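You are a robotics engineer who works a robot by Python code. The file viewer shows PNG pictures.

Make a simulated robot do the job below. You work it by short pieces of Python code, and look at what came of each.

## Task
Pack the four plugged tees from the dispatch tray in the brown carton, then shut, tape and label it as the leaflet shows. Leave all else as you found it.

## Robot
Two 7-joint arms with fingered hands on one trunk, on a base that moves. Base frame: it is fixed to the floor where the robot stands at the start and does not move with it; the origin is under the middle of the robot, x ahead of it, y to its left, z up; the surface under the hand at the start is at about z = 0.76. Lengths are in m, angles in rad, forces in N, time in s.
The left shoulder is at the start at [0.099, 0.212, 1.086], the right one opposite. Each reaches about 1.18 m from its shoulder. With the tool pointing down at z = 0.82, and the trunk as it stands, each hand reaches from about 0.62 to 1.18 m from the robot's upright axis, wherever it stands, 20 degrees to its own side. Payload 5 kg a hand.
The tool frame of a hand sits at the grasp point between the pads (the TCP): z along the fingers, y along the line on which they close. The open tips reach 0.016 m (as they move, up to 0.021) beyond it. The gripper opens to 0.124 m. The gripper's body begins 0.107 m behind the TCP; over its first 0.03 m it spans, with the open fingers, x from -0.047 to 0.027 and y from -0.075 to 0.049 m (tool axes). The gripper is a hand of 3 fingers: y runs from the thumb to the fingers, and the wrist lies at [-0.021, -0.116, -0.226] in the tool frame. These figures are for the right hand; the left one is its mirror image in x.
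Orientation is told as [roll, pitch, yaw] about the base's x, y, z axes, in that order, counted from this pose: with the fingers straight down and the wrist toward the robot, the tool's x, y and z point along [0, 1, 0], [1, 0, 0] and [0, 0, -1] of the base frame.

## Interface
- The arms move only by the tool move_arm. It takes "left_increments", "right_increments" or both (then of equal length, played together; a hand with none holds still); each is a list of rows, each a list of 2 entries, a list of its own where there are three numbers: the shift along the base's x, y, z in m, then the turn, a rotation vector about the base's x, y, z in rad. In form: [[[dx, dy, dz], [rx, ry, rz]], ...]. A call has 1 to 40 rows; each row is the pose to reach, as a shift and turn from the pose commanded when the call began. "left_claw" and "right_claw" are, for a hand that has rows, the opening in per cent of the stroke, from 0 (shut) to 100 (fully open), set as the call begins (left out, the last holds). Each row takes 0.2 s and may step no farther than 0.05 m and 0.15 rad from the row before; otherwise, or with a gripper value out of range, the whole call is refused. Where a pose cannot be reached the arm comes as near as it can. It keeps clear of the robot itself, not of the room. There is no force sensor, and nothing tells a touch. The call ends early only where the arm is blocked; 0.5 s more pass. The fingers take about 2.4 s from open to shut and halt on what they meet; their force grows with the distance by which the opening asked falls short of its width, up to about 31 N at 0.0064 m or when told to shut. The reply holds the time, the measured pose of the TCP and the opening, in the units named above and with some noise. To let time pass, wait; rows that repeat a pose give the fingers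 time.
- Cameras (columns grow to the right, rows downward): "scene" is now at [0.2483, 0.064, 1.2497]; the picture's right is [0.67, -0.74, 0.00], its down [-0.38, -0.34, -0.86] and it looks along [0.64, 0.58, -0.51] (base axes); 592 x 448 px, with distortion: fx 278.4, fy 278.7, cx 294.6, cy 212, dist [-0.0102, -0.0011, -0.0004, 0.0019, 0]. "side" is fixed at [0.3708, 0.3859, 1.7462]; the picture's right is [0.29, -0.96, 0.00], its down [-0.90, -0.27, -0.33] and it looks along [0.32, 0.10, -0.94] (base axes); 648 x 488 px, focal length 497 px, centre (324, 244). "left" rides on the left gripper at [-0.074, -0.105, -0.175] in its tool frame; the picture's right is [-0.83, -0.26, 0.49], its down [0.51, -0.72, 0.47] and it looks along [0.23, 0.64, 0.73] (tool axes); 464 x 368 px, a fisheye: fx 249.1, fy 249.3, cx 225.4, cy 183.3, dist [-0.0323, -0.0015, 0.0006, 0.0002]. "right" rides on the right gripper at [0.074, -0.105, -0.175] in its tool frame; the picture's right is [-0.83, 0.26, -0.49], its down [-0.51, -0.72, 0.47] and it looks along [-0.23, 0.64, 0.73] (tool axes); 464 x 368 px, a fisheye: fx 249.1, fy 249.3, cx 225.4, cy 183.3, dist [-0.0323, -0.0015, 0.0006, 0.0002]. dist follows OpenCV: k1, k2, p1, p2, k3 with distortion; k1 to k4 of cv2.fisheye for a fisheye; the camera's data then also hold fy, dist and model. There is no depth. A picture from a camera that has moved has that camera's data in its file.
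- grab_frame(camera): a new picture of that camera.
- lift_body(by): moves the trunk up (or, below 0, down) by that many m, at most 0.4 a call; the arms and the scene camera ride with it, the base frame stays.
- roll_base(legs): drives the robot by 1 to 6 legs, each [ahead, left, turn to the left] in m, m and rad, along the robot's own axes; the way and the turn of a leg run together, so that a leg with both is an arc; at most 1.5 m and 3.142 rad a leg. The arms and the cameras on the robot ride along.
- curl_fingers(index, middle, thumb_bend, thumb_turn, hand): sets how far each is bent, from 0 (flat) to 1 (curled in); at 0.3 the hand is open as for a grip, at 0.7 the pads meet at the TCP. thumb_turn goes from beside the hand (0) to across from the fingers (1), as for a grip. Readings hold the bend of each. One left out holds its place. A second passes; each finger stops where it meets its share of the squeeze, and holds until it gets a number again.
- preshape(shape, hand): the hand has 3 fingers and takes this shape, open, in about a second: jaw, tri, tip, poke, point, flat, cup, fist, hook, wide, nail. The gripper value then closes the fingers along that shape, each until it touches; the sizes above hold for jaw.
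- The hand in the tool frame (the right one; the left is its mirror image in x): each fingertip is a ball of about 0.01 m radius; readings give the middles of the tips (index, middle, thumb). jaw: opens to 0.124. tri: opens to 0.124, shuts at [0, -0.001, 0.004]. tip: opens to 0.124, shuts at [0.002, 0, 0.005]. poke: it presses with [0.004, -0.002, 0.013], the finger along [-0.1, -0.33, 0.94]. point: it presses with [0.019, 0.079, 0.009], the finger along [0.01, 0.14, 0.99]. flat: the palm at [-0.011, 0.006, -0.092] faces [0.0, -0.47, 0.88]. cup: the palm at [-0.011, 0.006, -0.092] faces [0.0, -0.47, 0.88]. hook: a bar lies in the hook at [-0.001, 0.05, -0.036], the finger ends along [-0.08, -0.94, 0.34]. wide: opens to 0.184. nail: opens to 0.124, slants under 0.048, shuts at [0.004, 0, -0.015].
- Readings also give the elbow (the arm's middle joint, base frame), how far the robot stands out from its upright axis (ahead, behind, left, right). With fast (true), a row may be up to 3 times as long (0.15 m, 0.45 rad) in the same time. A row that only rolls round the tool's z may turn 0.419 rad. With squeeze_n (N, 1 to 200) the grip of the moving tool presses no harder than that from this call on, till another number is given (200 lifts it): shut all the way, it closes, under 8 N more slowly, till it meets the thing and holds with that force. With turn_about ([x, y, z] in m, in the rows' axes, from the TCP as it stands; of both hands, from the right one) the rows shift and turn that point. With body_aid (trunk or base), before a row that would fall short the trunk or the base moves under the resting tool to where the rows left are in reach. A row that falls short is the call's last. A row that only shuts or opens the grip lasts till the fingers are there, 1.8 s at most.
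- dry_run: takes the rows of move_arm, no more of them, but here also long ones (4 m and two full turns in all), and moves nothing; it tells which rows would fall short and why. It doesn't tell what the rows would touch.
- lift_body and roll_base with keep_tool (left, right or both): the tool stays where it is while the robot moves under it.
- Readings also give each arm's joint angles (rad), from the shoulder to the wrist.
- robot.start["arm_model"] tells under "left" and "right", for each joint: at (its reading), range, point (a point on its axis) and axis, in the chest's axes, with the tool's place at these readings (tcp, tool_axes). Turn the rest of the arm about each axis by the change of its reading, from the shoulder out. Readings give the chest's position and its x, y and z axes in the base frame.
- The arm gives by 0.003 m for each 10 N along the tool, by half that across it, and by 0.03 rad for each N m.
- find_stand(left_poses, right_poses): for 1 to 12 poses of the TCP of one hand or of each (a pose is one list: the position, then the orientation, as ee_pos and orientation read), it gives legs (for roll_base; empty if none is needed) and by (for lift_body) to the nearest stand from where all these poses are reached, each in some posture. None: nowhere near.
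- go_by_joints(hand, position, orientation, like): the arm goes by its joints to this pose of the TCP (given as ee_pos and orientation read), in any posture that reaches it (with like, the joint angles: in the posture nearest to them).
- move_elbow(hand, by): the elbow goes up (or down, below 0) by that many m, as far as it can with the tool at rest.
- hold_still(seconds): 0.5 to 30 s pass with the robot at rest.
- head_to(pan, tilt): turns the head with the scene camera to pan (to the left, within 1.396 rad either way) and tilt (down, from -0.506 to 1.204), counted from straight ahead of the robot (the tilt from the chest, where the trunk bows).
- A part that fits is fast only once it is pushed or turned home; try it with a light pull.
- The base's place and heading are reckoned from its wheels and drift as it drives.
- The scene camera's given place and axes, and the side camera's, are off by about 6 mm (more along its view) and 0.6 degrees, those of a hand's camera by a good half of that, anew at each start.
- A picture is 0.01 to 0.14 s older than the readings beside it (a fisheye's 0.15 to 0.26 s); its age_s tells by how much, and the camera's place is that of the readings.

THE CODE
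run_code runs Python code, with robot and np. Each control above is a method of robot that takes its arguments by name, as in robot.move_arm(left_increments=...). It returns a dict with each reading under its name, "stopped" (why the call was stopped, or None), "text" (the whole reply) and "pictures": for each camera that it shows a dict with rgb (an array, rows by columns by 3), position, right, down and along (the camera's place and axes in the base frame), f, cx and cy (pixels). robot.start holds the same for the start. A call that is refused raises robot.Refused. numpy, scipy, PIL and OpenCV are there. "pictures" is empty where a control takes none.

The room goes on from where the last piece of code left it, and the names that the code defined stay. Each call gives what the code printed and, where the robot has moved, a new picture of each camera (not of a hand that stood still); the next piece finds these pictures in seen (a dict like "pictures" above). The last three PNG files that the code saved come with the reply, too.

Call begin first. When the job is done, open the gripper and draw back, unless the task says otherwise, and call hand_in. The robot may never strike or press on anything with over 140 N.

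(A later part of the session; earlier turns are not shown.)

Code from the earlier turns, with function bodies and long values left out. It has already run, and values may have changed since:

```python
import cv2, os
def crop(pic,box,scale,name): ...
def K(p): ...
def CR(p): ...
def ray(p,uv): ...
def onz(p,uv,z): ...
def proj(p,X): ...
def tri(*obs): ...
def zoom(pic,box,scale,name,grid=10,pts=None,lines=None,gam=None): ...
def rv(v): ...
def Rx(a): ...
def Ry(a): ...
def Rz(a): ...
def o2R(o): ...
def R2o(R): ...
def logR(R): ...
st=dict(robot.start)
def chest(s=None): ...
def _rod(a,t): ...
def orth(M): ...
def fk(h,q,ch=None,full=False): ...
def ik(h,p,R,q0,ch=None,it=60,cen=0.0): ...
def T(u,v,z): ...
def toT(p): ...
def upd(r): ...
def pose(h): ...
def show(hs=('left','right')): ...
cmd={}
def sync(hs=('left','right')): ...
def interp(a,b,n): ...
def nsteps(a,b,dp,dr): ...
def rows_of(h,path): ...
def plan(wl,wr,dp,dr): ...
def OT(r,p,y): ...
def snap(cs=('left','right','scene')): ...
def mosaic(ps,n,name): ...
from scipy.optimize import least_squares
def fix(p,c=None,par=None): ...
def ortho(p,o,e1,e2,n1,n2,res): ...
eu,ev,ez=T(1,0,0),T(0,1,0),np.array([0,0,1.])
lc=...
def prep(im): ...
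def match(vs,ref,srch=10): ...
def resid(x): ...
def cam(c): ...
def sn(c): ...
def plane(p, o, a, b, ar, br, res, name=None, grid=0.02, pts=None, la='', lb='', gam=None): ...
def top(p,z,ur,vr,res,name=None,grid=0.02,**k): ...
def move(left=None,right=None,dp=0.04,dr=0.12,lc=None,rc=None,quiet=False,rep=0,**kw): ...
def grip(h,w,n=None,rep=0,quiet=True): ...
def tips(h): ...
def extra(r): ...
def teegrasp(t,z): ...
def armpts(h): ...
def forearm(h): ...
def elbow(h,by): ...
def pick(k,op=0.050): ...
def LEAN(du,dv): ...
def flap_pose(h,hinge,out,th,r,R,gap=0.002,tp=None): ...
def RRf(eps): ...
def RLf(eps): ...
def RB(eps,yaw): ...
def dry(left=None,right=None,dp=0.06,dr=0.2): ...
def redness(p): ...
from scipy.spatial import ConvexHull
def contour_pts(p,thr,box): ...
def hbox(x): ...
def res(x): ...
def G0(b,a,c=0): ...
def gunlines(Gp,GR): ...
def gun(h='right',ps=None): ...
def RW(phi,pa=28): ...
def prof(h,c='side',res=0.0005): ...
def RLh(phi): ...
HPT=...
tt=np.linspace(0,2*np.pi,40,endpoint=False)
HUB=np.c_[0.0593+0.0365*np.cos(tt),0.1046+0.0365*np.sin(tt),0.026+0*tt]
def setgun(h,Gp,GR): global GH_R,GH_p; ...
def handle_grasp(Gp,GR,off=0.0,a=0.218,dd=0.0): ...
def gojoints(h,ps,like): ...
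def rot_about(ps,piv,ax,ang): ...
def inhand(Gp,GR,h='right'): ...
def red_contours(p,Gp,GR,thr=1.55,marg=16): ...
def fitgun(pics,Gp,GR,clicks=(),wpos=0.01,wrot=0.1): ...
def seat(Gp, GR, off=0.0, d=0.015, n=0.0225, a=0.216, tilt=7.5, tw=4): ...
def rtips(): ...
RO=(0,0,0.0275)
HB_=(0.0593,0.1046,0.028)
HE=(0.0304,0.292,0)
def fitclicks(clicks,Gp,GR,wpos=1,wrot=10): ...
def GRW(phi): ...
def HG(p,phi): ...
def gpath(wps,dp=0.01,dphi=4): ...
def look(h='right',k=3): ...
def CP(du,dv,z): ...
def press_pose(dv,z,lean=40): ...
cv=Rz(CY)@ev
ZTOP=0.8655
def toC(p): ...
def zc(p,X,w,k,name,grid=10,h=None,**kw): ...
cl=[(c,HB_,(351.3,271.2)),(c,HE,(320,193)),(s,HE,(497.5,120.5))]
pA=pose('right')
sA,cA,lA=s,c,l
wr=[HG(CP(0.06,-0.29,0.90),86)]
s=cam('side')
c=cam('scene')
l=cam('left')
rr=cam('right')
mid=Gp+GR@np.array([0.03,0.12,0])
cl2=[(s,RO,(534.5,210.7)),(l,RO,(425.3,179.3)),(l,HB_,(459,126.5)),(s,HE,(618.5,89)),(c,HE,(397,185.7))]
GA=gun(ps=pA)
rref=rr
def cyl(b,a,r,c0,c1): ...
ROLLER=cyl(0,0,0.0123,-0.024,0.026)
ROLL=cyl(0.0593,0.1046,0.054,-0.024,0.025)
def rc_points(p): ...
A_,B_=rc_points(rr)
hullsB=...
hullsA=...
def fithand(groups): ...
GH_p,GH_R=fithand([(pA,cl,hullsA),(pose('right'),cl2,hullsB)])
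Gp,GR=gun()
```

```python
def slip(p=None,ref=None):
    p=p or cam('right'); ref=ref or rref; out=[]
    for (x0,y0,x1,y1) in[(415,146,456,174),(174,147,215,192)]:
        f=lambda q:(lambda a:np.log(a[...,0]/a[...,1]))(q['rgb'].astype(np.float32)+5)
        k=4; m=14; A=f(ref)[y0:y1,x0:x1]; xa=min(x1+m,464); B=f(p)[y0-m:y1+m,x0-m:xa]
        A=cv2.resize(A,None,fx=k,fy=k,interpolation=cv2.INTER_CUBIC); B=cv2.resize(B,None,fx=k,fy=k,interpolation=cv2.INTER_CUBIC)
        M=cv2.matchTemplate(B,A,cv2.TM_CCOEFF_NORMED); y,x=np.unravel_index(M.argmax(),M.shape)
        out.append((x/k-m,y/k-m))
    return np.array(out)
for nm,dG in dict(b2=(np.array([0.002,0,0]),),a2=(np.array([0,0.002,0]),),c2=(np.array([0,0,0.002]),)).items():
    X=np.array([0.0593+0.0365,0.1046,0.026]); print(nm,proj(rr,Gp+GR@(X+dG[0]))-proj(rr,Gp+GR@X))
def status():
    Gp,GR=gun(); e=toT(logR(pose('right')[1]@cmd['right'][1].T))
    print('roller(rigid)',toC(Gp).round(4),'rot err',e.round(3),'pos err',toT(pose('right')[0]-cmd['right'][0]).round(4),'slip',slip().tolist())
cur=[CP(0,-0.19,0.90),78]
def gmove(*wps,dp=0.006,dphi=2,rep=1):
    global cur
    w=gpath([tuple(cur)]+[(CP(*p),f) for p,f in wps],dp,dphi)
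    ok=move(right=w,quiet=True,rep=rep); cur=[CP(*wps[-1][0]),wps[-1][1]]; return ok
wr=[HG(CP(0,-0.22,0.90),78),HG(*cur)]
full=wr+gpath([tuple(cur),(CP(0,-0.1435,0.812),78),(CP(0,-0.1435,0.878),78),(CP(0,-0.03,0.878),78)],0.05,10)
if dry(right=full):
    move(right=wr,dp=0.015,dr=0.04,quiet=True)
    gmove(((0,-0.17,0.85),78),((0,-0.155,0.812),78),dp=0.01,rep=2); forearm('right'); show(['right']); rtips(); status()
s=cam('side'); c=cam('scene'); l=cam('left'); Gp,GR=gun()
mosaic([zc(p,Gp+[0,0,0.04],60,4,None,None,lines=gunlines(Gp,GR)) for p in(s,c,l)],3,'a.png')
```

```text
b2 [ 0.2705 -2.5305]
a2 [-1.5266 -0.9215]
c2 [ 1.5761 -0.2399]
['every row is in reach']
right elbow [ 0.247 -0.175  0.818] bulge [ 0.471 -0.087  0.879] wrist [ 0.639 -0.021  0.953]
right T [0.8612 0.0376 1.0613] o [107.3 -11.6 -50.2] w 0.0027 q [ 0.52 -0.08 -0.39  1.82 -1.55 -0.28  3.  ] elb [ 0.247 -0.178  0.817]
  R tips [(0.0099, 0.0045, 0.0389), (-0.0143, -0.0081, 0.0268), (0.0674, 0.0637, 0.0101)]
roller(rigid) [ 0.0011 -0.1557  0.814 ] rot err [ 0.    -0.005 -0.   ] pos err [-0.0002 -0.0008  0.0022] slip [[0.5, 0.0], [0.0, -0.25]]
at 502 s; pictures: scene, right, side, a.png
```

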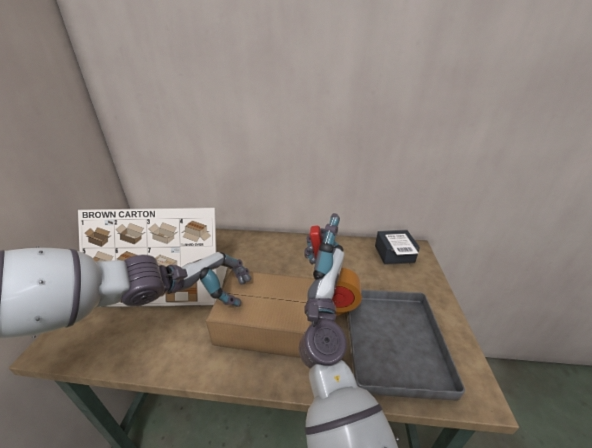

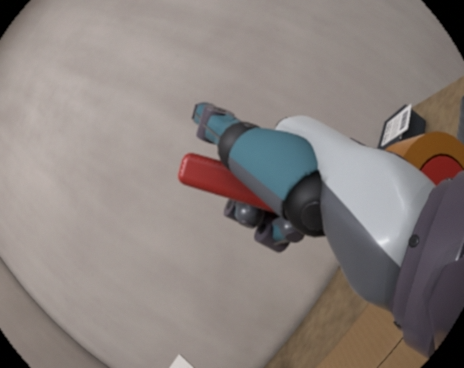

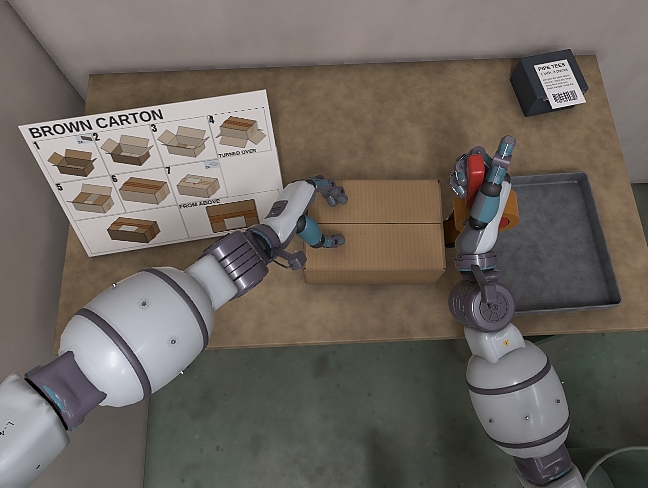

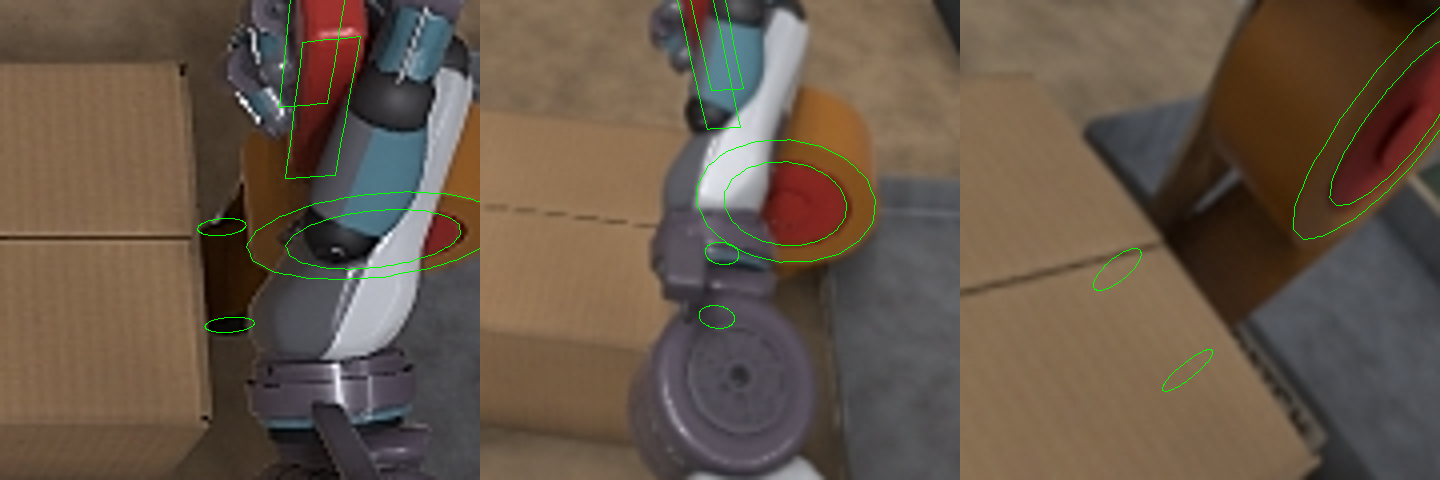

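```python
full=gpath([tuple(cur),(CP(0,-0.140,0.812),78),(CP(0,-0.140,0.876),78),(CP(0,-0.03,0.876),78)],0.02,10)
if dry(right=full):
    for dv in(-0.147,-0.144,-0.141,-0.138):
        gmove(((-0.001,dv,0.811),78),dp=0.003,rep=2); status()
rtips(); show()
s=cam('side'); c=cam('scene'); l=cam('left'); Gp,GR=gun()
mosaic([zc(p,Gp+[0,0,0.04],60,4,None,None) for p in(s,c,l)],3,'a.png')
```

```text
['every row is in reach']
  note: ['right hand out of reach, approached as far as the arm can: row 2 (row 2: joint 7 at its end (1 is at the shoulder); short by 0.003 m and 0.0 rad)']
!!STOP None {'right': (np.float64(0.006161775084086795), np.float64(0.0048957954073575735))}
roller(rigid) [ 0.0019 -0.1527  0.8118] rot err [0. 0. 0.] pos err [0. 0. 0.] slip [[0.5, 0.0], [0.25, 0.0]]
roller(rigid) [ 0.0001 -0.1438  0.8112] rot err [-0.002 -0.005 -0.   ] pos err [-0.0002  0.0006  0.0003] slip [[0.75, -0.25], [0.0, 0.0]]
roller(rigid) [-0.0004 -0.1419  0.8107] rot err [-0.008 -0.006 -0.001] pos err [-0.0007  0.001  -0.0006] slip [[0.5, -1.0], [0.0, 0.5]]
roller(rigid) [-0.0011 -0.1407  0.8106] rot err [-0.013 -0.001  0.   ] pos err [-0.0005  0.0006 -0.0013] slip [[0.5, -1.5], [-0.25, 0.5]]
  R tips [(0.0099, 0.0045, 0.0389), (-0.0143, -0.0081, 0.0268), (0.0677, 0.0629, 0.0108)]
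left T [0.8259 0.197  0.8853] o [-40.2  -6.8  -3.2] w 0.0551 q [ 1.78  1.13 -1.9   1.82  0.94 -0.12  1.3 ] elb [0.396 0.612 1.229]
right T [0.8609 0.0561 1.0568] o [106.6 -12.  -50.1] w 0.0027 q [ 0.53 -0.07 -0.43  1.8  -1.56 -0.31  3.  ] elb [ 0.252 -0.178  0.821]
at 507 s; pictures: scene, right, side, a.png
```

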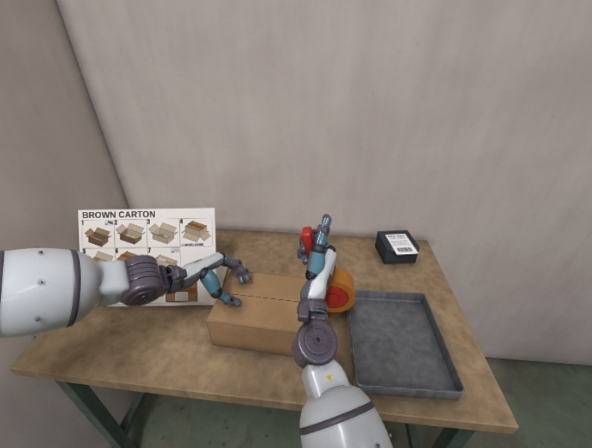

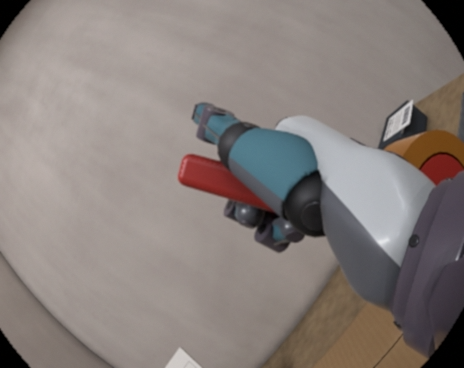

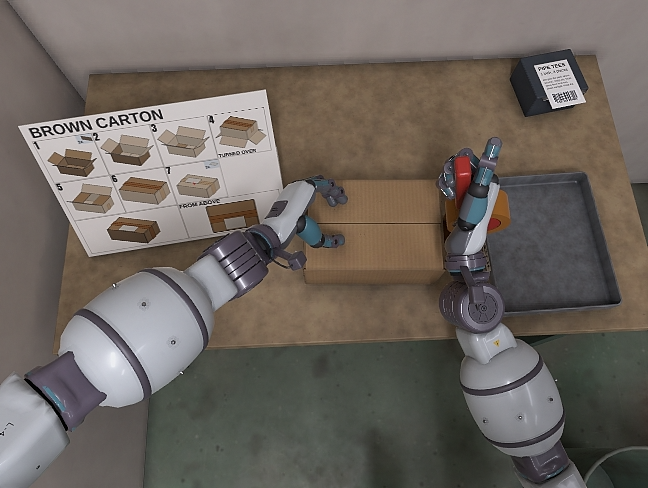

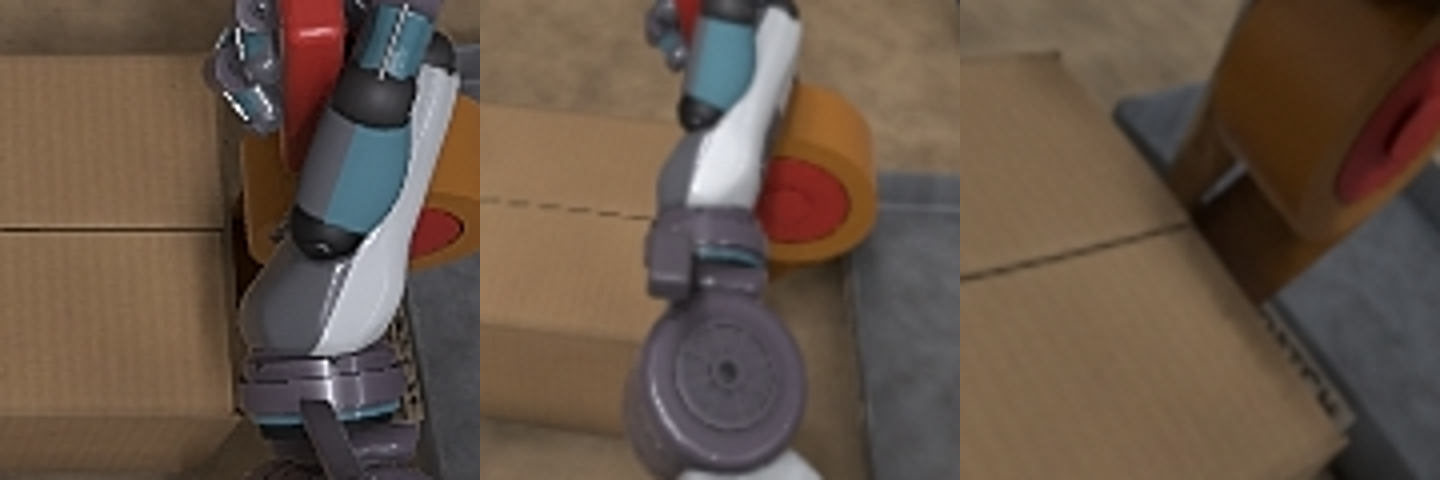

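```python
gmove(((-0.001,-0.136,0.811),77.5),dp=0.003,rep=3); status()
gmove(((-0.001,-0.136,0.830),75),dp=0.003,rep=1); status()
gmove(((-0.001,-0.136,0.848),73),dp=0.003,rep=1); status()
gmove(((-0.001,-0.136,0.860),72),dp=0.003,rep=1); status()
rtips(); show()
s=cam('side'); c=cam('scene'); l=cam('left'); Gp,GR=gun()
mosaic([zc(p,Gp+[0,0,0.02],60,4,None,None) for p in(s,c,l)],3,'a.png')
```

```text
roller(rigid) [-0.0014 -0.1409  0.8117] rot err [-0.018  0.001  0.002] pos err [-0.0006 -0.0002 -0.0007] slip [[0.5, -2.0], [-0.25, 1.0]]
roller(rigid) [-0.0012 -0.1398  0.8303] rot err [-0.016  0.002  0.001] pos err [-0.      0.0001 -0.0011] slip [[0.5, -2.25], [-0.25, 1.0]]
roller(rigid) [-0.0016 -0.14    0.8486] rot err [-0.014  0.002 -0.   ] pos err [-0.0004 -0.0006 -0.0008] slip [[0.75, -2.5], [-0.25, 1.25]]
roller(rigid) [-0.0021 -0.1402  0.8603] rot err [-0.014  0.    -0.003] pos err [-0.001 -0.001 -0.001] slip [[0.75, -2.75], [-0.5, 1.25]]
  R tips [(0.0099, 0.0045, 0.0389), (-0.0148, -0.0092, 0.0276), (0.0677, 0.0629, 0.0108)]
left T [0.8265 0.1968 0.8861] o [-40.   -6.9  -3.2] w 0.0545 q [ 1.78  1.13 -1.9   1.82  0.94 -0.12  1.3 ] elb [0.395 0.614 1.232]
right T [0.862  0.0819 1.0976] o [102.2 -16.3 -49.2] w 0.0027 q [ 0.62 -0.   -0.54  1.86 -1.22 -0.44  2.62] elb [ 0.296 -0.206  0.825]
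at 514 s; pictures: scene, right, side, a.png
```

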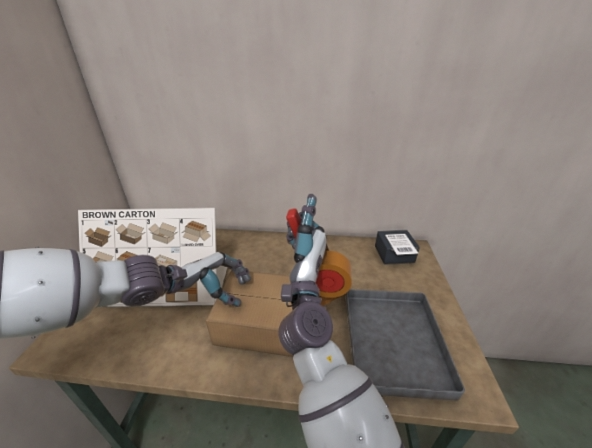

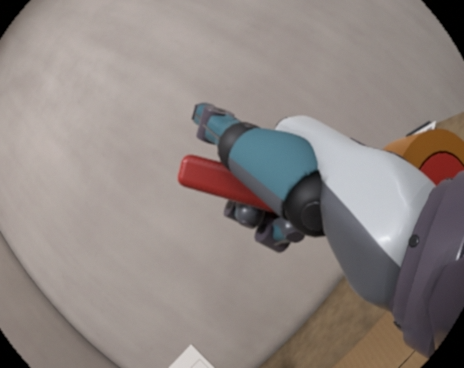

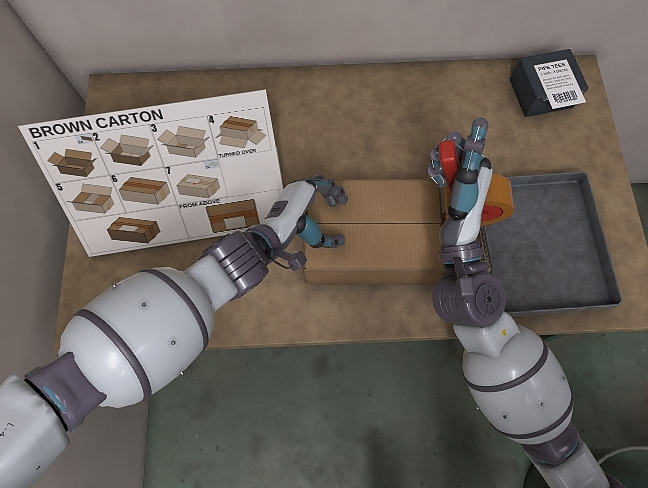

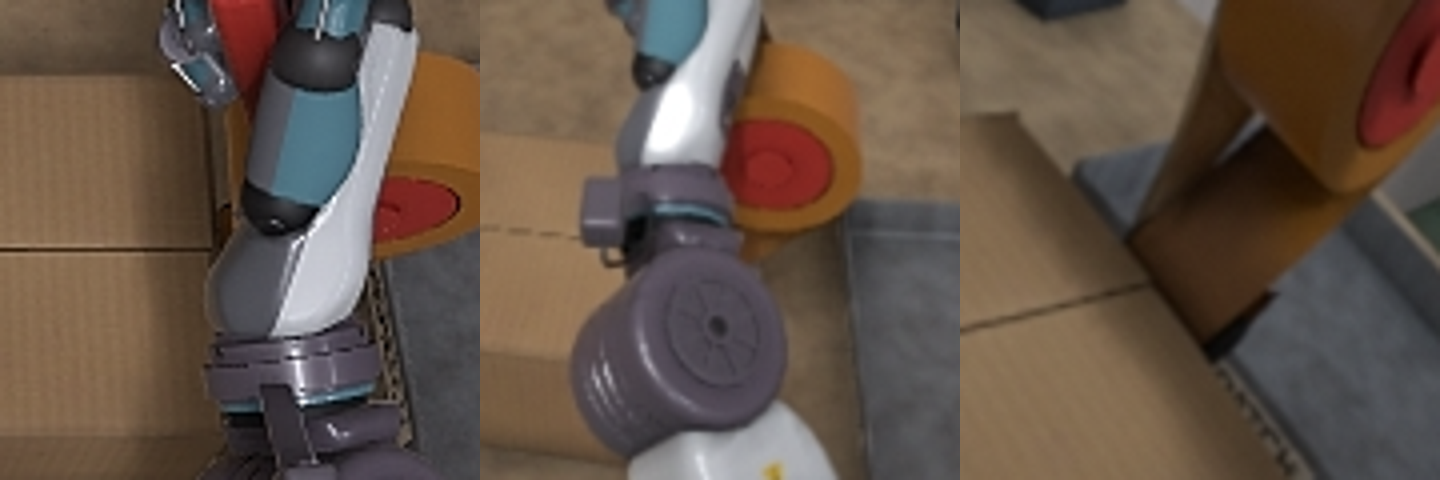

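```python
gmove(((0,-0.135,0.868),72),((0,-0.131,0.8735),73),dp=0.002,rep=1); status()
gmove(((0,-0.124,0.8755),74),((0,-0.115,0.8755),75),dp=0.002,rep=1); status()
gmove(((0,-0.09,0.8755),77),dp=0.003,rep=1); status()
rtips(); show()
s=cam('side'); c=cam('scene'); l=cam('left'); Gp,GR=gun()
mosaic([zc(p,Gp+[0,0,0.0],60,4,None,None) for p in(s,c,l)]+[zc(l,Gp,60,4,None,None,lines=gunlines(Gp,GR)+[[CP(x,-0.13,ZTOP),CP(x,0,ZTOP)] for x in(-0.025,0,0.025)])],2,'a.png')
```

```text
roller(rigid) [-0.0022 -0.1311  0.8728] rot err [-0.005  0.002 -0.006] pos err [-0.0012  0.001  -0.0013] slip [[1.0, -1.5], [-0.25, 1.25]]
roller(rigid) [-0.0015 -0.1208  0.8773] rot err [-0.023  0.006 -0.001] pos err [-0.0003 -0.0001 -0.0004] slip [[1.25, -2.75], [-0.5, 1.5]]
roller(rigid) [-0.0027 -0.0954  0.8755] rot err [-0.02   0.011 -0.003] pos err [-0.     -0.0005 -0.002 ] slip [[1.25, -2.75], [-0.75, 1.5]]
  R tips [(0.0095, 0.0042, 0.0405), (-0.0145, -0.0095, 0.0266), (0.0682, 0.0636, 0.0093)]
left T [0.8266 0.1967 0.8858] o [-40.1  -7.   -3.1] w 0.0554 q [ 1.78  1.13 -1.9   1.82  0.94 -0.12  1.3 ] elb [0.396 0.615 1.229]
right T [0.8653 0.1071 1.1194] o [105.1 -12.6 -49.9] w 0.0024 q [ 0.7   0.01 -0.64  1.84 -1.22 -0.58  2.72] elb [ 0.327 -0.21   0.836]
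at 521 s; pictures: scene, right, side, a.png
```

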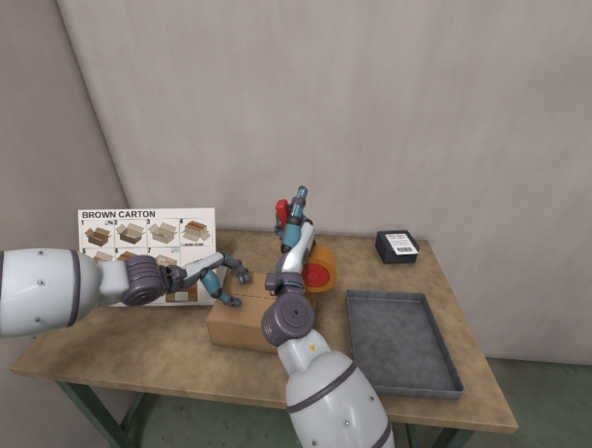

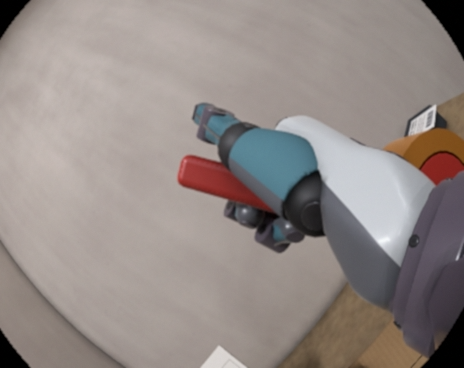

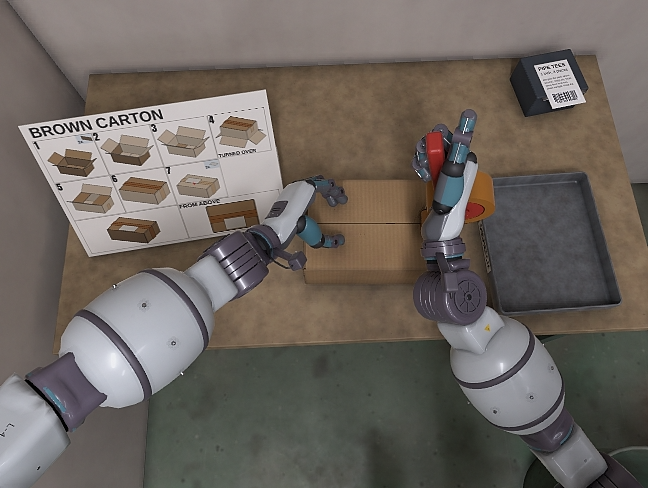

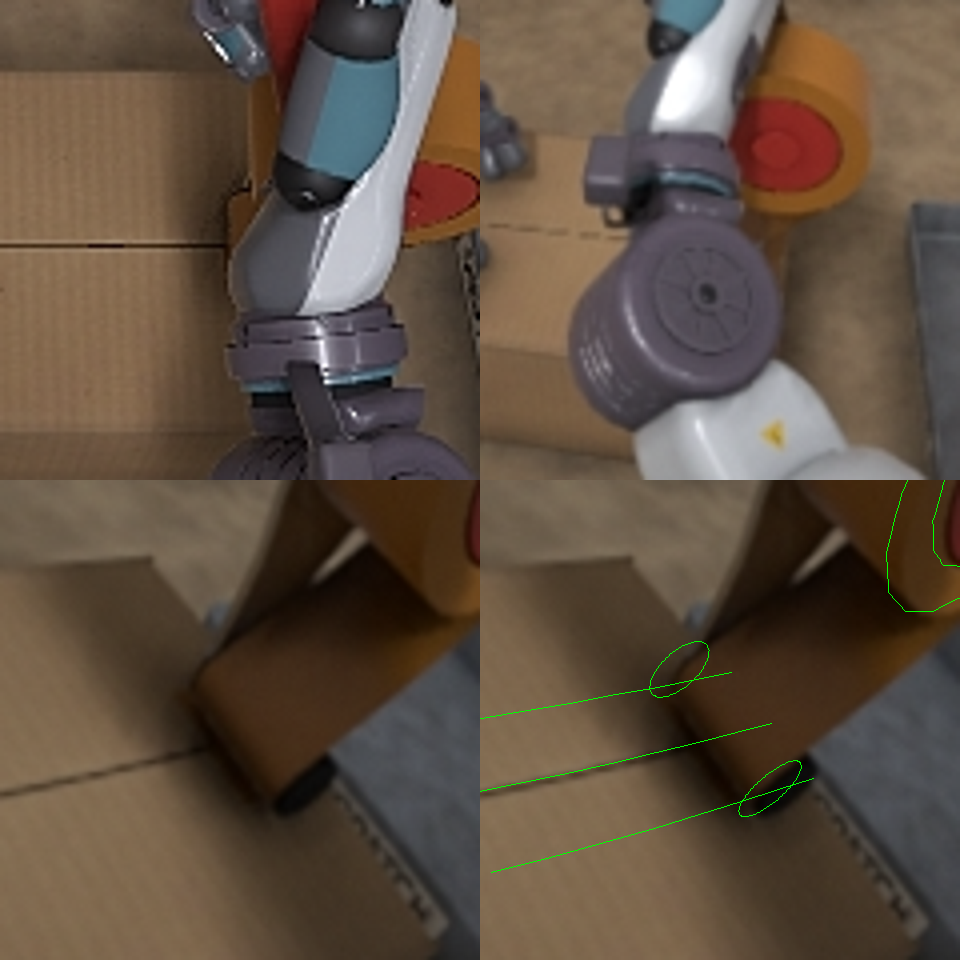

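```python
gmove(((0.002,-0.065,0.8752),79),dp=0.003,rep=1); status()
gmove(((0.003,-0.04,0.8752),80),dp=0.003,rep=1); status()
rtips(); show()
s=cam('side'); c=cam('scene'); l=cam('left'); Gp,GR=gun()
LN=[[CP(x,-0.13,ZTOP),CP(x,0.13,ZTOP)] for x in(-0.025,0,0.025)]
mosaic([zc(p,Gp-cv*0.03,60,4,None,None) for p in(s,c)]+[zc(l,Gp,80,3,None,None,gam=0.7),zc(l,Gp,80,3,None,None,lines=gunlines(Gp,GR)+LN,gam=0.7)],2,'a.png')
```

```text
roller(rigid) [ 0.0004 -0.0689  0.8766] rot err [-0.016  0.009  0.001] pos err [ 0.0005  0.0003 -0.0001] slip [[1.5, -2.5], [-0.75, 1.5]]
roller(rigid) [ 0.0003 -0.0435  0.8774] rot err [-0.019  0.008  0.002] pos err [-0.0011  0.0014  0.0008] slip [[1.75, -2.75], [-0.75, 1.75]]
  R tips [(0.0095, 0.0042, 0.0405), (-0.0142, -0.0097, 0.0271), (0.0682, 0.0636, 0.0093)]
left T [0.8269 0.1969 0.8857] o [-40.  -7.  -3.] w 0.0555 q [ 1.77  1.13 -1.89  1.82  0.93 -0.12  1.31] elb [0.394 0.615 1.227]
right T [0.8694 0.1458 1.1253] o [107.4 -10.5 -50.1] w 0.0024 q [ 0.77 -0.01 -0.72  1.76 -1.29 -0.67  2.86] elb [ 0.357 -0.201  0.851]
at 526 s; pictures: scene, right, side, a.png
```

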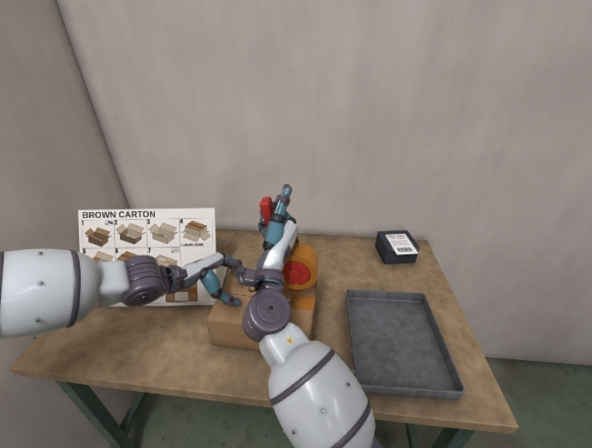

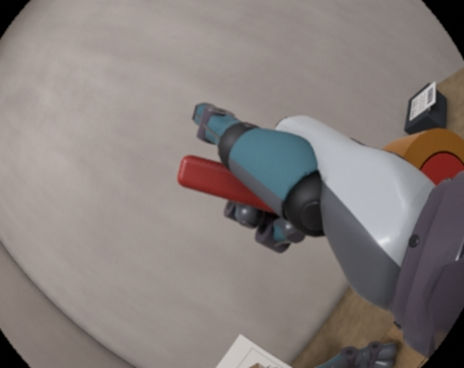

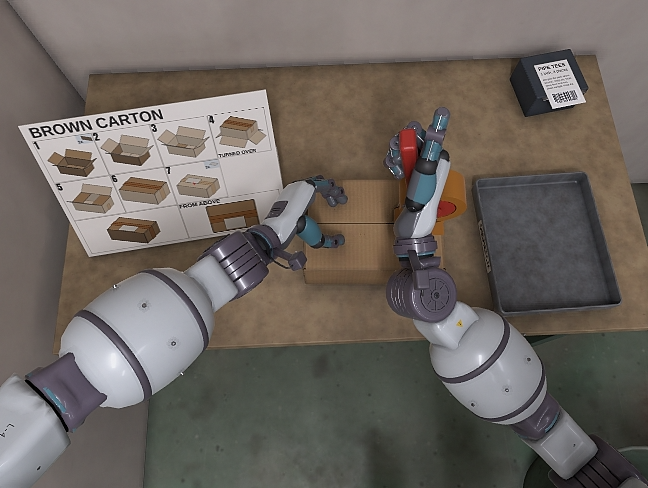

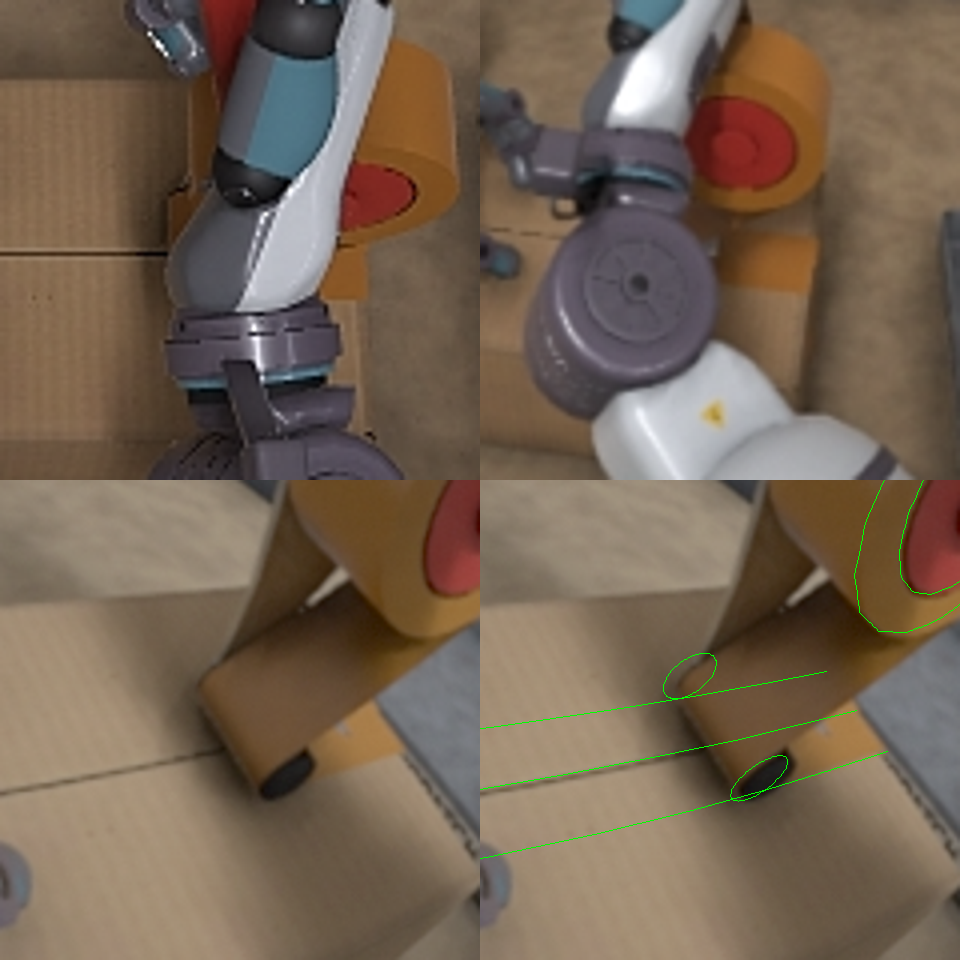

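```python
gmove(((0.003,0.01,0.8752),80),dp=0.004,rep=1); status()
rtips(); show()
s=cam('side'); c=cam('scene'); l=cam('left'); Gp,GR=gun()
mosaic([zc(p,Gp-cv*0.05,60,4,None,None) for p in(s,c)]+[zc(l,Gp,80,3,None,None,gam=0.7),zc(l,Gp,80,3,None,None,lines=gunlines(Gp,GR)+LN,gam=0.7)],2,'a.png')
for phi,dv,z in[(80,0.12,0.876),(45,0.125,0.876),(42,0.144,0.85),(42,0.144,0.81),(62,0.144,0.81)]:
    ps=HG(CP(0,dv,z),phi); q,e1_,e2_=ik('right',*ps,st['right_joint angles'],cen=0.05)
    P_=fk('right',q,full=True)[2]; print(phi,q.round(2),round(e1_,4),'elbow',toT(P_[3]).round(2),'bulge',toT(P_[4]+0.35*(P_[5]-P_[4])).round(2),'wrist',toT(P_[5]).round(2),'tcp',toT(ps[0]).round(2),'cam',toT(ps[0]+ps[1]@[0.074,-0.105,-0.175]).round(2))
```

```text
roller(rigid) [-0.      0.0081  0.8775] rot err [-0.012  0.009 -0.005] pos err [-0.0005  0.001   0.0012] slip [[2.0, -2.25], [-0.75, 1.75]]
  R tips [(0.0095, 0.0042, 0.0405), (-0.0142, -0.0097, 0.0271), (0.0682, 0.0636, 0.0093)]
left T [0.8269 0.1968 0.8859] o [-40.   -7.1  -3. ] w 0.0553 q [ 1.77  1.13 -1.88  1.82  0.93 -0.12  1.31] elb [0.396 0.616 1.229]
right T [0.8729 0.1954 1.1257] o [107.5 -10.1 -50.6] w 0.0024 q [ 0.87 -0.02 -0.86  1.68 -1.3  -0.82  2.94] elb [ 0.397 -0.194  0.873]
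80 [ 0.77 -0.34 -0.7   1.46 -1.64 -0.64  2.98] 0.0064 elbow [ 0.34 -0.04  0.88] bulge [0.52 0.12 0.94] wrist [0.65 0.24 1.02] tcp [0.88 0.3  1.13] cam [0.66 0.27 1.12]
45 [ 1.1  -0.29 -1.11  1.17 -1.22 -0.88  2.54] 0.0 elbow [ 0.46 -0.06  0.95] bulge [0.58 0.16 0.96] wrist [0.66 0.33 1.  ] tcp [0.88 0.44 1.05] cam [0.67 0.41 1.07]
42 [ 1.12 -0.35 -1.15  1.03 -1.26 -0.88  2.6 ] 0.0 elbow [ 0.46 -0.04  0.97] bulge [0.58 0.18 0.95] wrist [0.66 0.36 0.97] tcp [0.89 0.47 1.01] cam [0.67 0.44 1.04]
42 [ 1.11 -0.36 -1.18  0.94 -1.33 -0.89  2.71] 0.0 elbow [ 0.45 -0.03  0.96] bulge [0.58 0.18 0.93] wrist [0.66 0.36 0.93] tcp [0.89 0.47 0.97] cam [0.67 0.44 1.  ]
62 [ 1.04 -0.27 -1.1   1.14 -1.42 -0.93  2.97] 0.0 elbow [ 0.44 -0.07  0.93] bulge [0.57 0.14 0.93] wrist [0.66 0.32 0.95] tcp [0.88 0.4  1.03] cam [0.67 0.36 1.04]
at 529 s; pictures: scene, right, side, a.png
```

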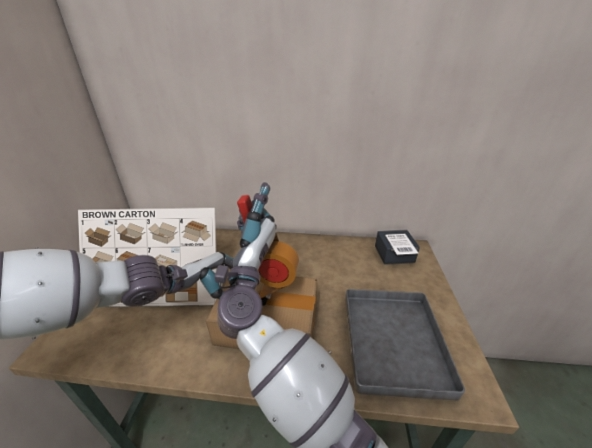

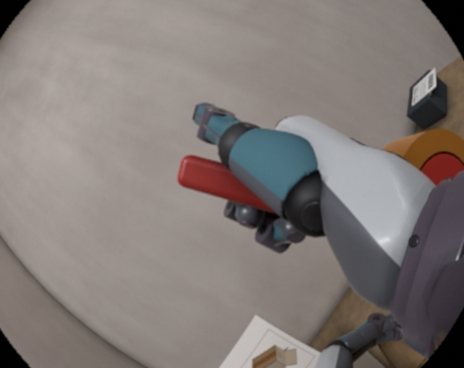

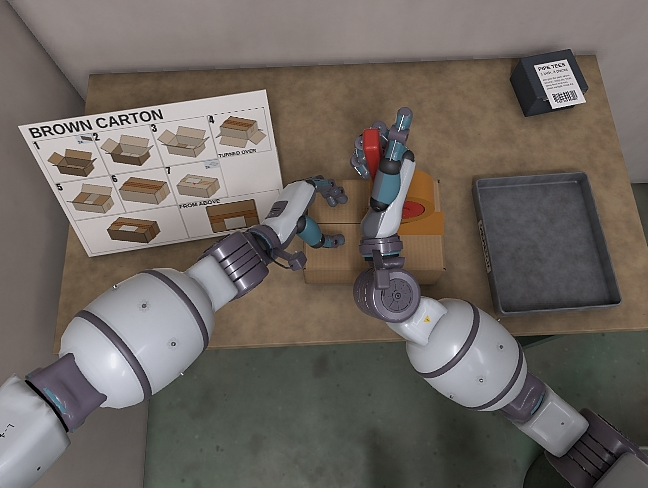

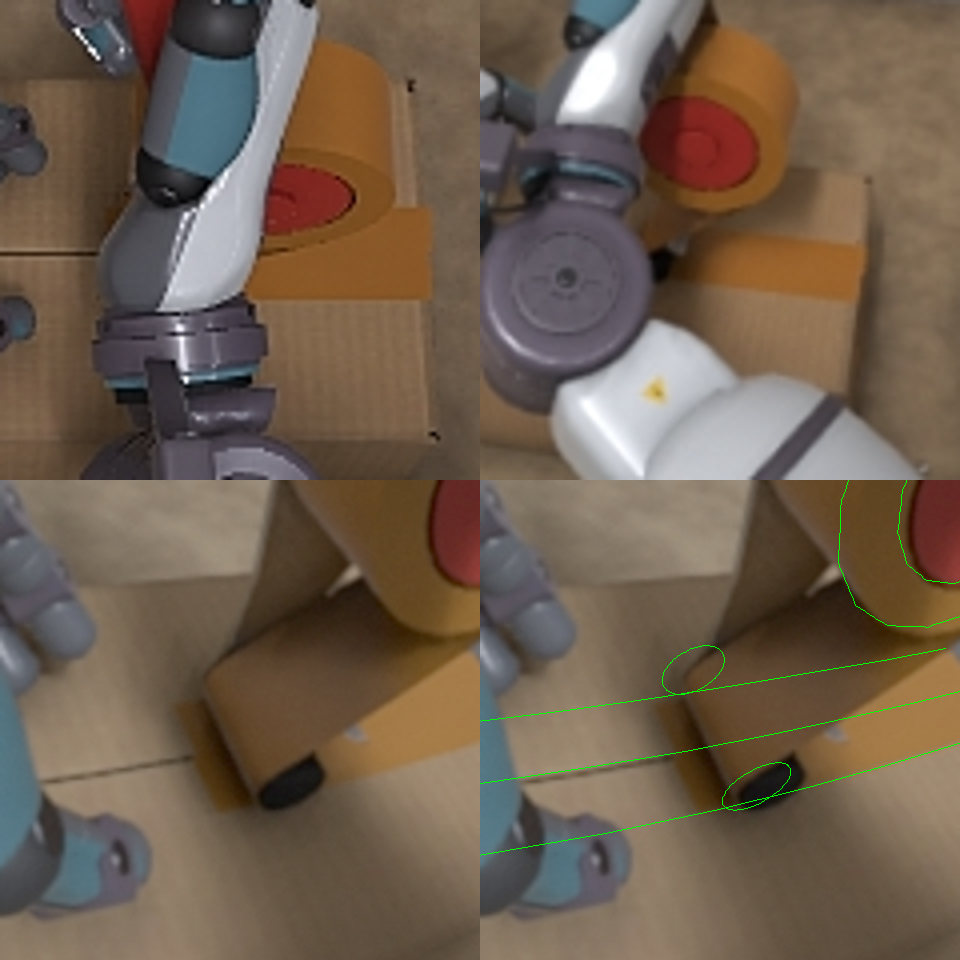

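```python
p,R=cmd['left']
wl=[(p+T(0,0.002,0.02),R),(p+T(-0.03,0.10,0.035),R),(T(0.72,0.46,0.96),LEAN(0,15)@OT(0,-10,-5)),(T(0.68,0.61,0.97),OT(0,-15,-10))]
if dry(left=wl):
    move(left=wl[0],dp=0.005,quiet=True)
    move(left=wl[1:],dp=0.025); forearm('left'); print(st['stands out'])
status()
s0=cam('side')
gmove(((0.003,0.03,0.8752),77),dp=0.004,rep=1); status()
s=cam('side'); c=cam('scene')
mosaic([top(s0,0.8655,(0.71,0.94),(0.28,-0.03),0.0005),top(s,0.8655,(0.71,0.94),(0.28,-0.03),0.0005)],2,'a.png')
```

```text
['every row is in reach']
left T [0.6787 0.6092 0.9706] o [ -0.5 -14.8  -9.7] w 0.0556 q [-0.22  1.1   0.69  1.89  1.39 -0.81 -0.21] elb [0.077 0.634 1.108]
   err {'left': ([-0.0013, -0.0008, 0.0006], [-0.007, 0.004, 0.003])}
left elbow [0.076 0.635 1.112] bulge [0.322 0.664 1.133] wrist [0.516 0.661 1.159]
[0.781, 0.26, 0.764, 0.29]
roller(rigid) [0.0014 0.007  0.8765] rot err [-0.01   0.008 -0.005] pos err [ 0.0006 -0.0006  0.0003] slip [[2.25, -1.5], [-0.75, 1.5]]
roller(rigid) [0.0017 0.0274 0.8765] rot err [-0.014  0.011 -0.005] pos err [ 0.0016  0.0007 -0.0003] slip [[2.25, -2.75], [-0.75, 2.0]]
at 540 s; pictures: scene, right, left, side, a.png
```

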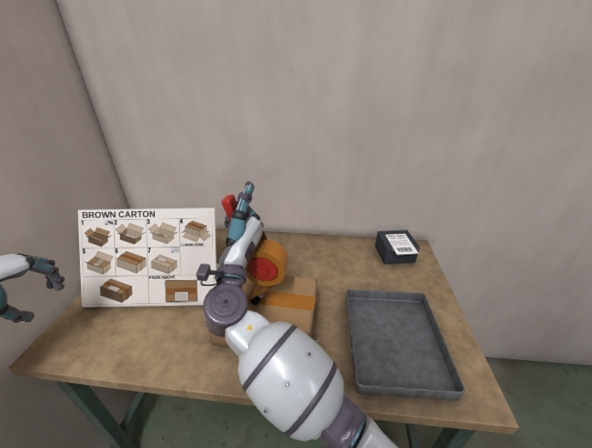

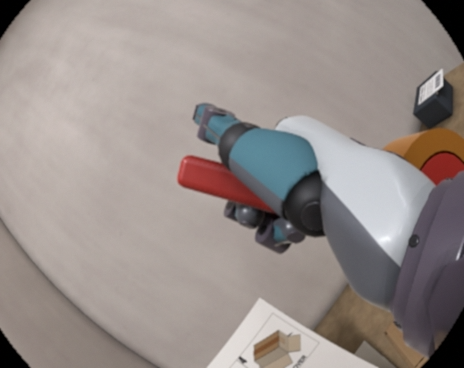

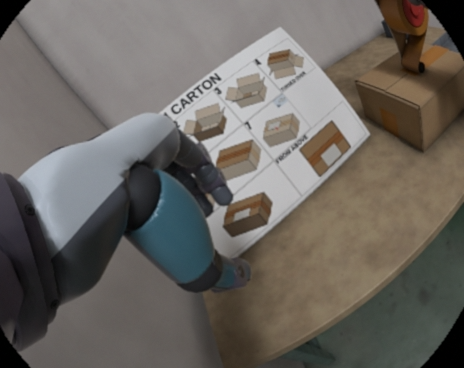

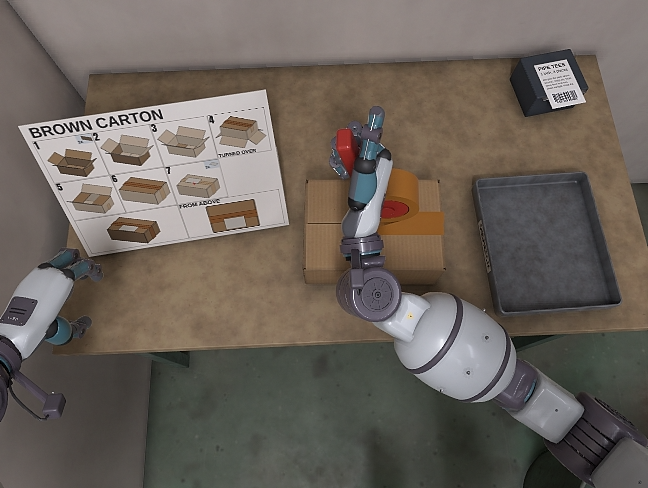

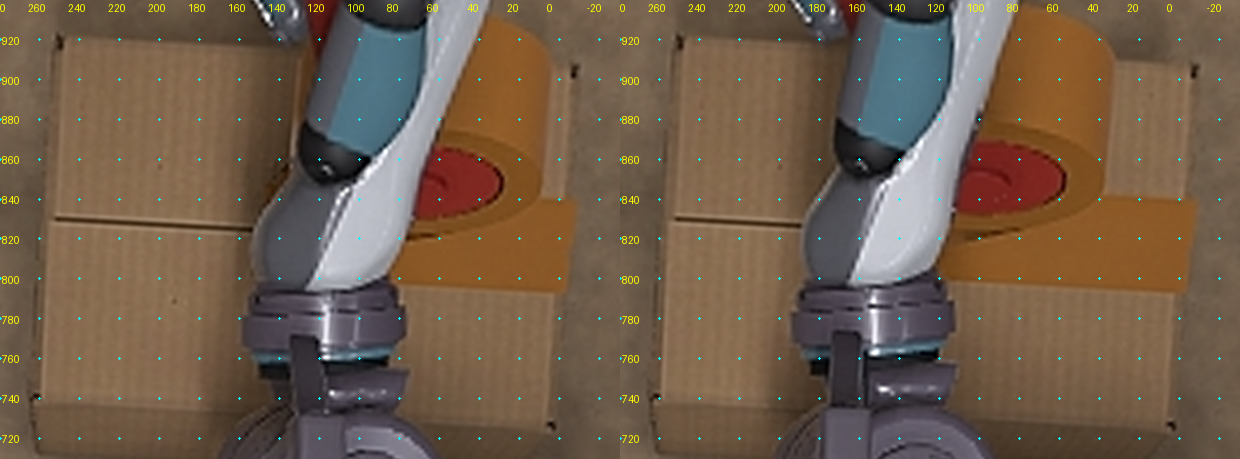

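```python
full=gpath([tuple(cur),(CP(0.003,0.08,0.875),66),(CP(0.003,0.12,0.874),55),(CP(0.003,0.135,0.872),45),(CP(0.003,0.142,0.85),42),(CP(0.003,0.14,0.81),42)],0.02,6)
if dry(right=full):
    gmove(((0.003,0.08,0.8748),67),dp=0.004,dphi=1.5,rep=1); status()
    gmove(((0.003,0.118,0.874),56),dp=0.004,dphi=1.5,rep=1); status()
rtips(); show(['right']); forearm('right')
s=cam('side'); c=cam('scene'); l=cam('left'); Gp,GR=gun()
mosaic([top(s,0.8655,(0.71,0.94),(0.28,-0.03),0.0005),zc(l,Gp,50,4.6,None,None,gam=0.7,lines=gunlines(Gp,GR))],2,'a.png')
```

```text
['every row is in reach']
roller(rigid) [0.0002 0.0792 0.8764] rot err [-0.012  0.007 -0.002] pos err [-0.001   0.0021 -0.0001] slip [[3.0, -2.75], [-0.75, 2.0]]
roller(rigid) [0.0013 0.1174 0.8753] rot err [-0.01   0.    -0.004] pos err [-0.001   0.0012 -0.0003] slip [[3.25, -3.75], [-1.0, 2.5]]
  R tips [(0.0095, 0.0042, 0.0405), (-0.0147, -0.0099, 0.0276), (0.0673, 0.0631, 0.0112)]
right T [0.8842 0.3994 1.0771] o [ 89.9 -27.2 -44.7] w 0.0024 q [ 1.39 -0.15 -1.48  1.28 -0.9  -1.21  2.87] elb [ 0.551 -0.126  1.031]
right elbow [ 0.551 -0.125  1.031] bulge [0.624 0.112 1.008] wrist [0.659 0.304 1.006]
at 546 s; pictures: scene, right, side, a.png
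```

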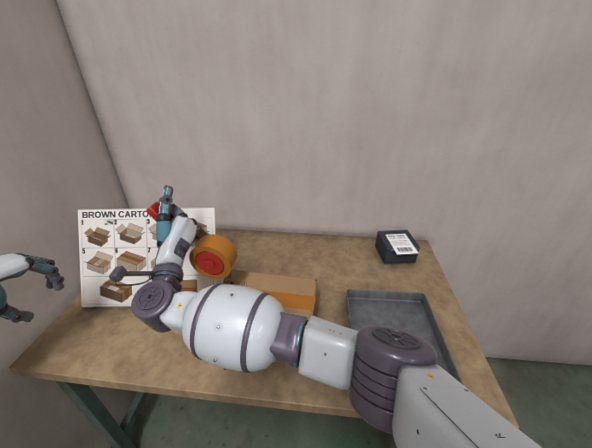

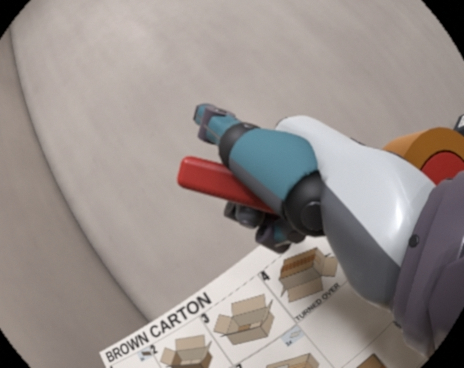

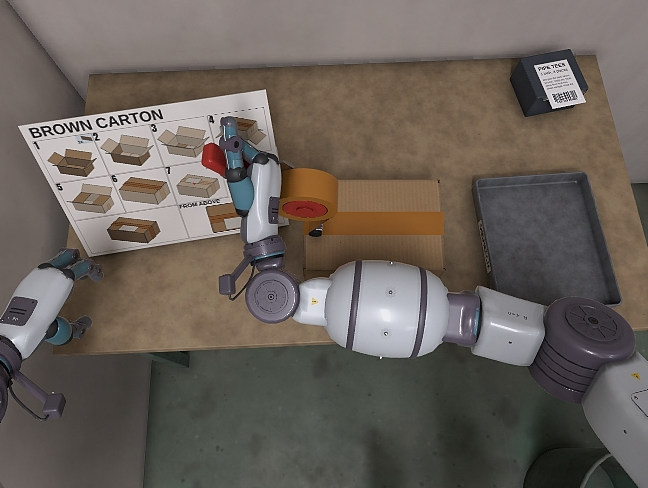

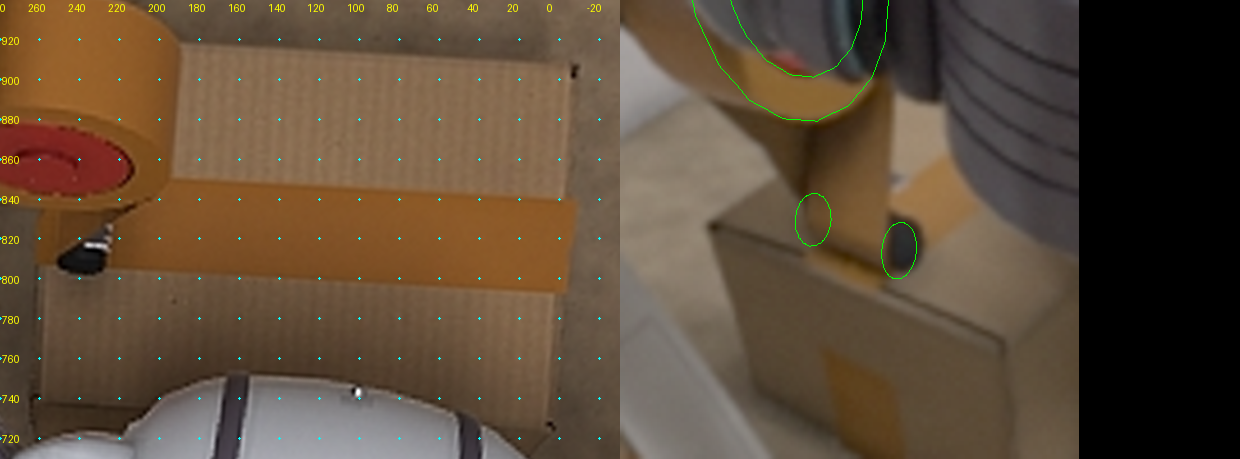

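```python
ln=np.cross(lc[1]-lc[0],lc[2]-lc[0]); ln/=np.linalg.norm(ln); ln*=-np.sign(ln@eu)
ps=HG(CP(0.003,0.144,0.80),42)
print('leaflet clearance',[round(float((ps[0]+ps[1]@np.array(t)-lc[0])@ln),3) for t in st['right_fingertips']+[[0.0,0.06,-0.045],[0.06,0.075,-0.05]]])
gmove(((0.004,0.128,0.8725),48),((0.004,0.136,0.870),44),dp=0.002,dphi=1.5,rep=1); status()
gmove(((0.004,0.1415,0.864),42),((0.004,0.1435,0.856),42),((0.004,0.1435,0.843),42),dp=0.002,dphi=1.5,rep=1); status()
rtips(); show(['right']); forearm('right')
s=cam('side'); c=cam('scene'); l=cam('left'); Gp,GR=gun()
mosaic([top(s,0.8655,(0.71,0.94),(0.32,-0.03),0.0005),zc(l,Gp,50,4.6,None,None,gam=0.7,lines=gunlines(Gp,GR))],2,'a.png')
```

```text
leaflet clearance [0.115, 0.116, 0.135, 0.088, 0.125]
roller(rigid) [0.004  0.1343 0.873 ] rot err [-0.012  0.001 -0.001] pos err [0.0004 0.0003 0.0006] slip [[3.5, -4.5], [-1.0, 3.0]]
roller(rigid) [0.001  0.1389 0.8521] rot err [-0.039  0.005 -0.003] pos err [-0.002   0.0015  0.001 ] slip [[6.5, -12.25], [-7.75, 14.0]]
  R tips [(0.0099, 0.0, 0.0391), (-0.0152, -0.0107, 0.0256), (0.0628, 0.0654, 0.0116)]
right T [0.8882 0.4696 1.0035] o [ 75.1 -36.6 -36.6] w 0.0015 q [ 1.39 -0.3  -1.57  1.02 -0.85 -1.12  2.73] elb [ 0.535 -0.056  1.044]
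right elbow [ 0.534 -0.056  1.043] bulge [0.619 0.172 0.991] wrist [0.663 0.361 0.964]
at 553 s; pictures: scene, right, side, a.png
```

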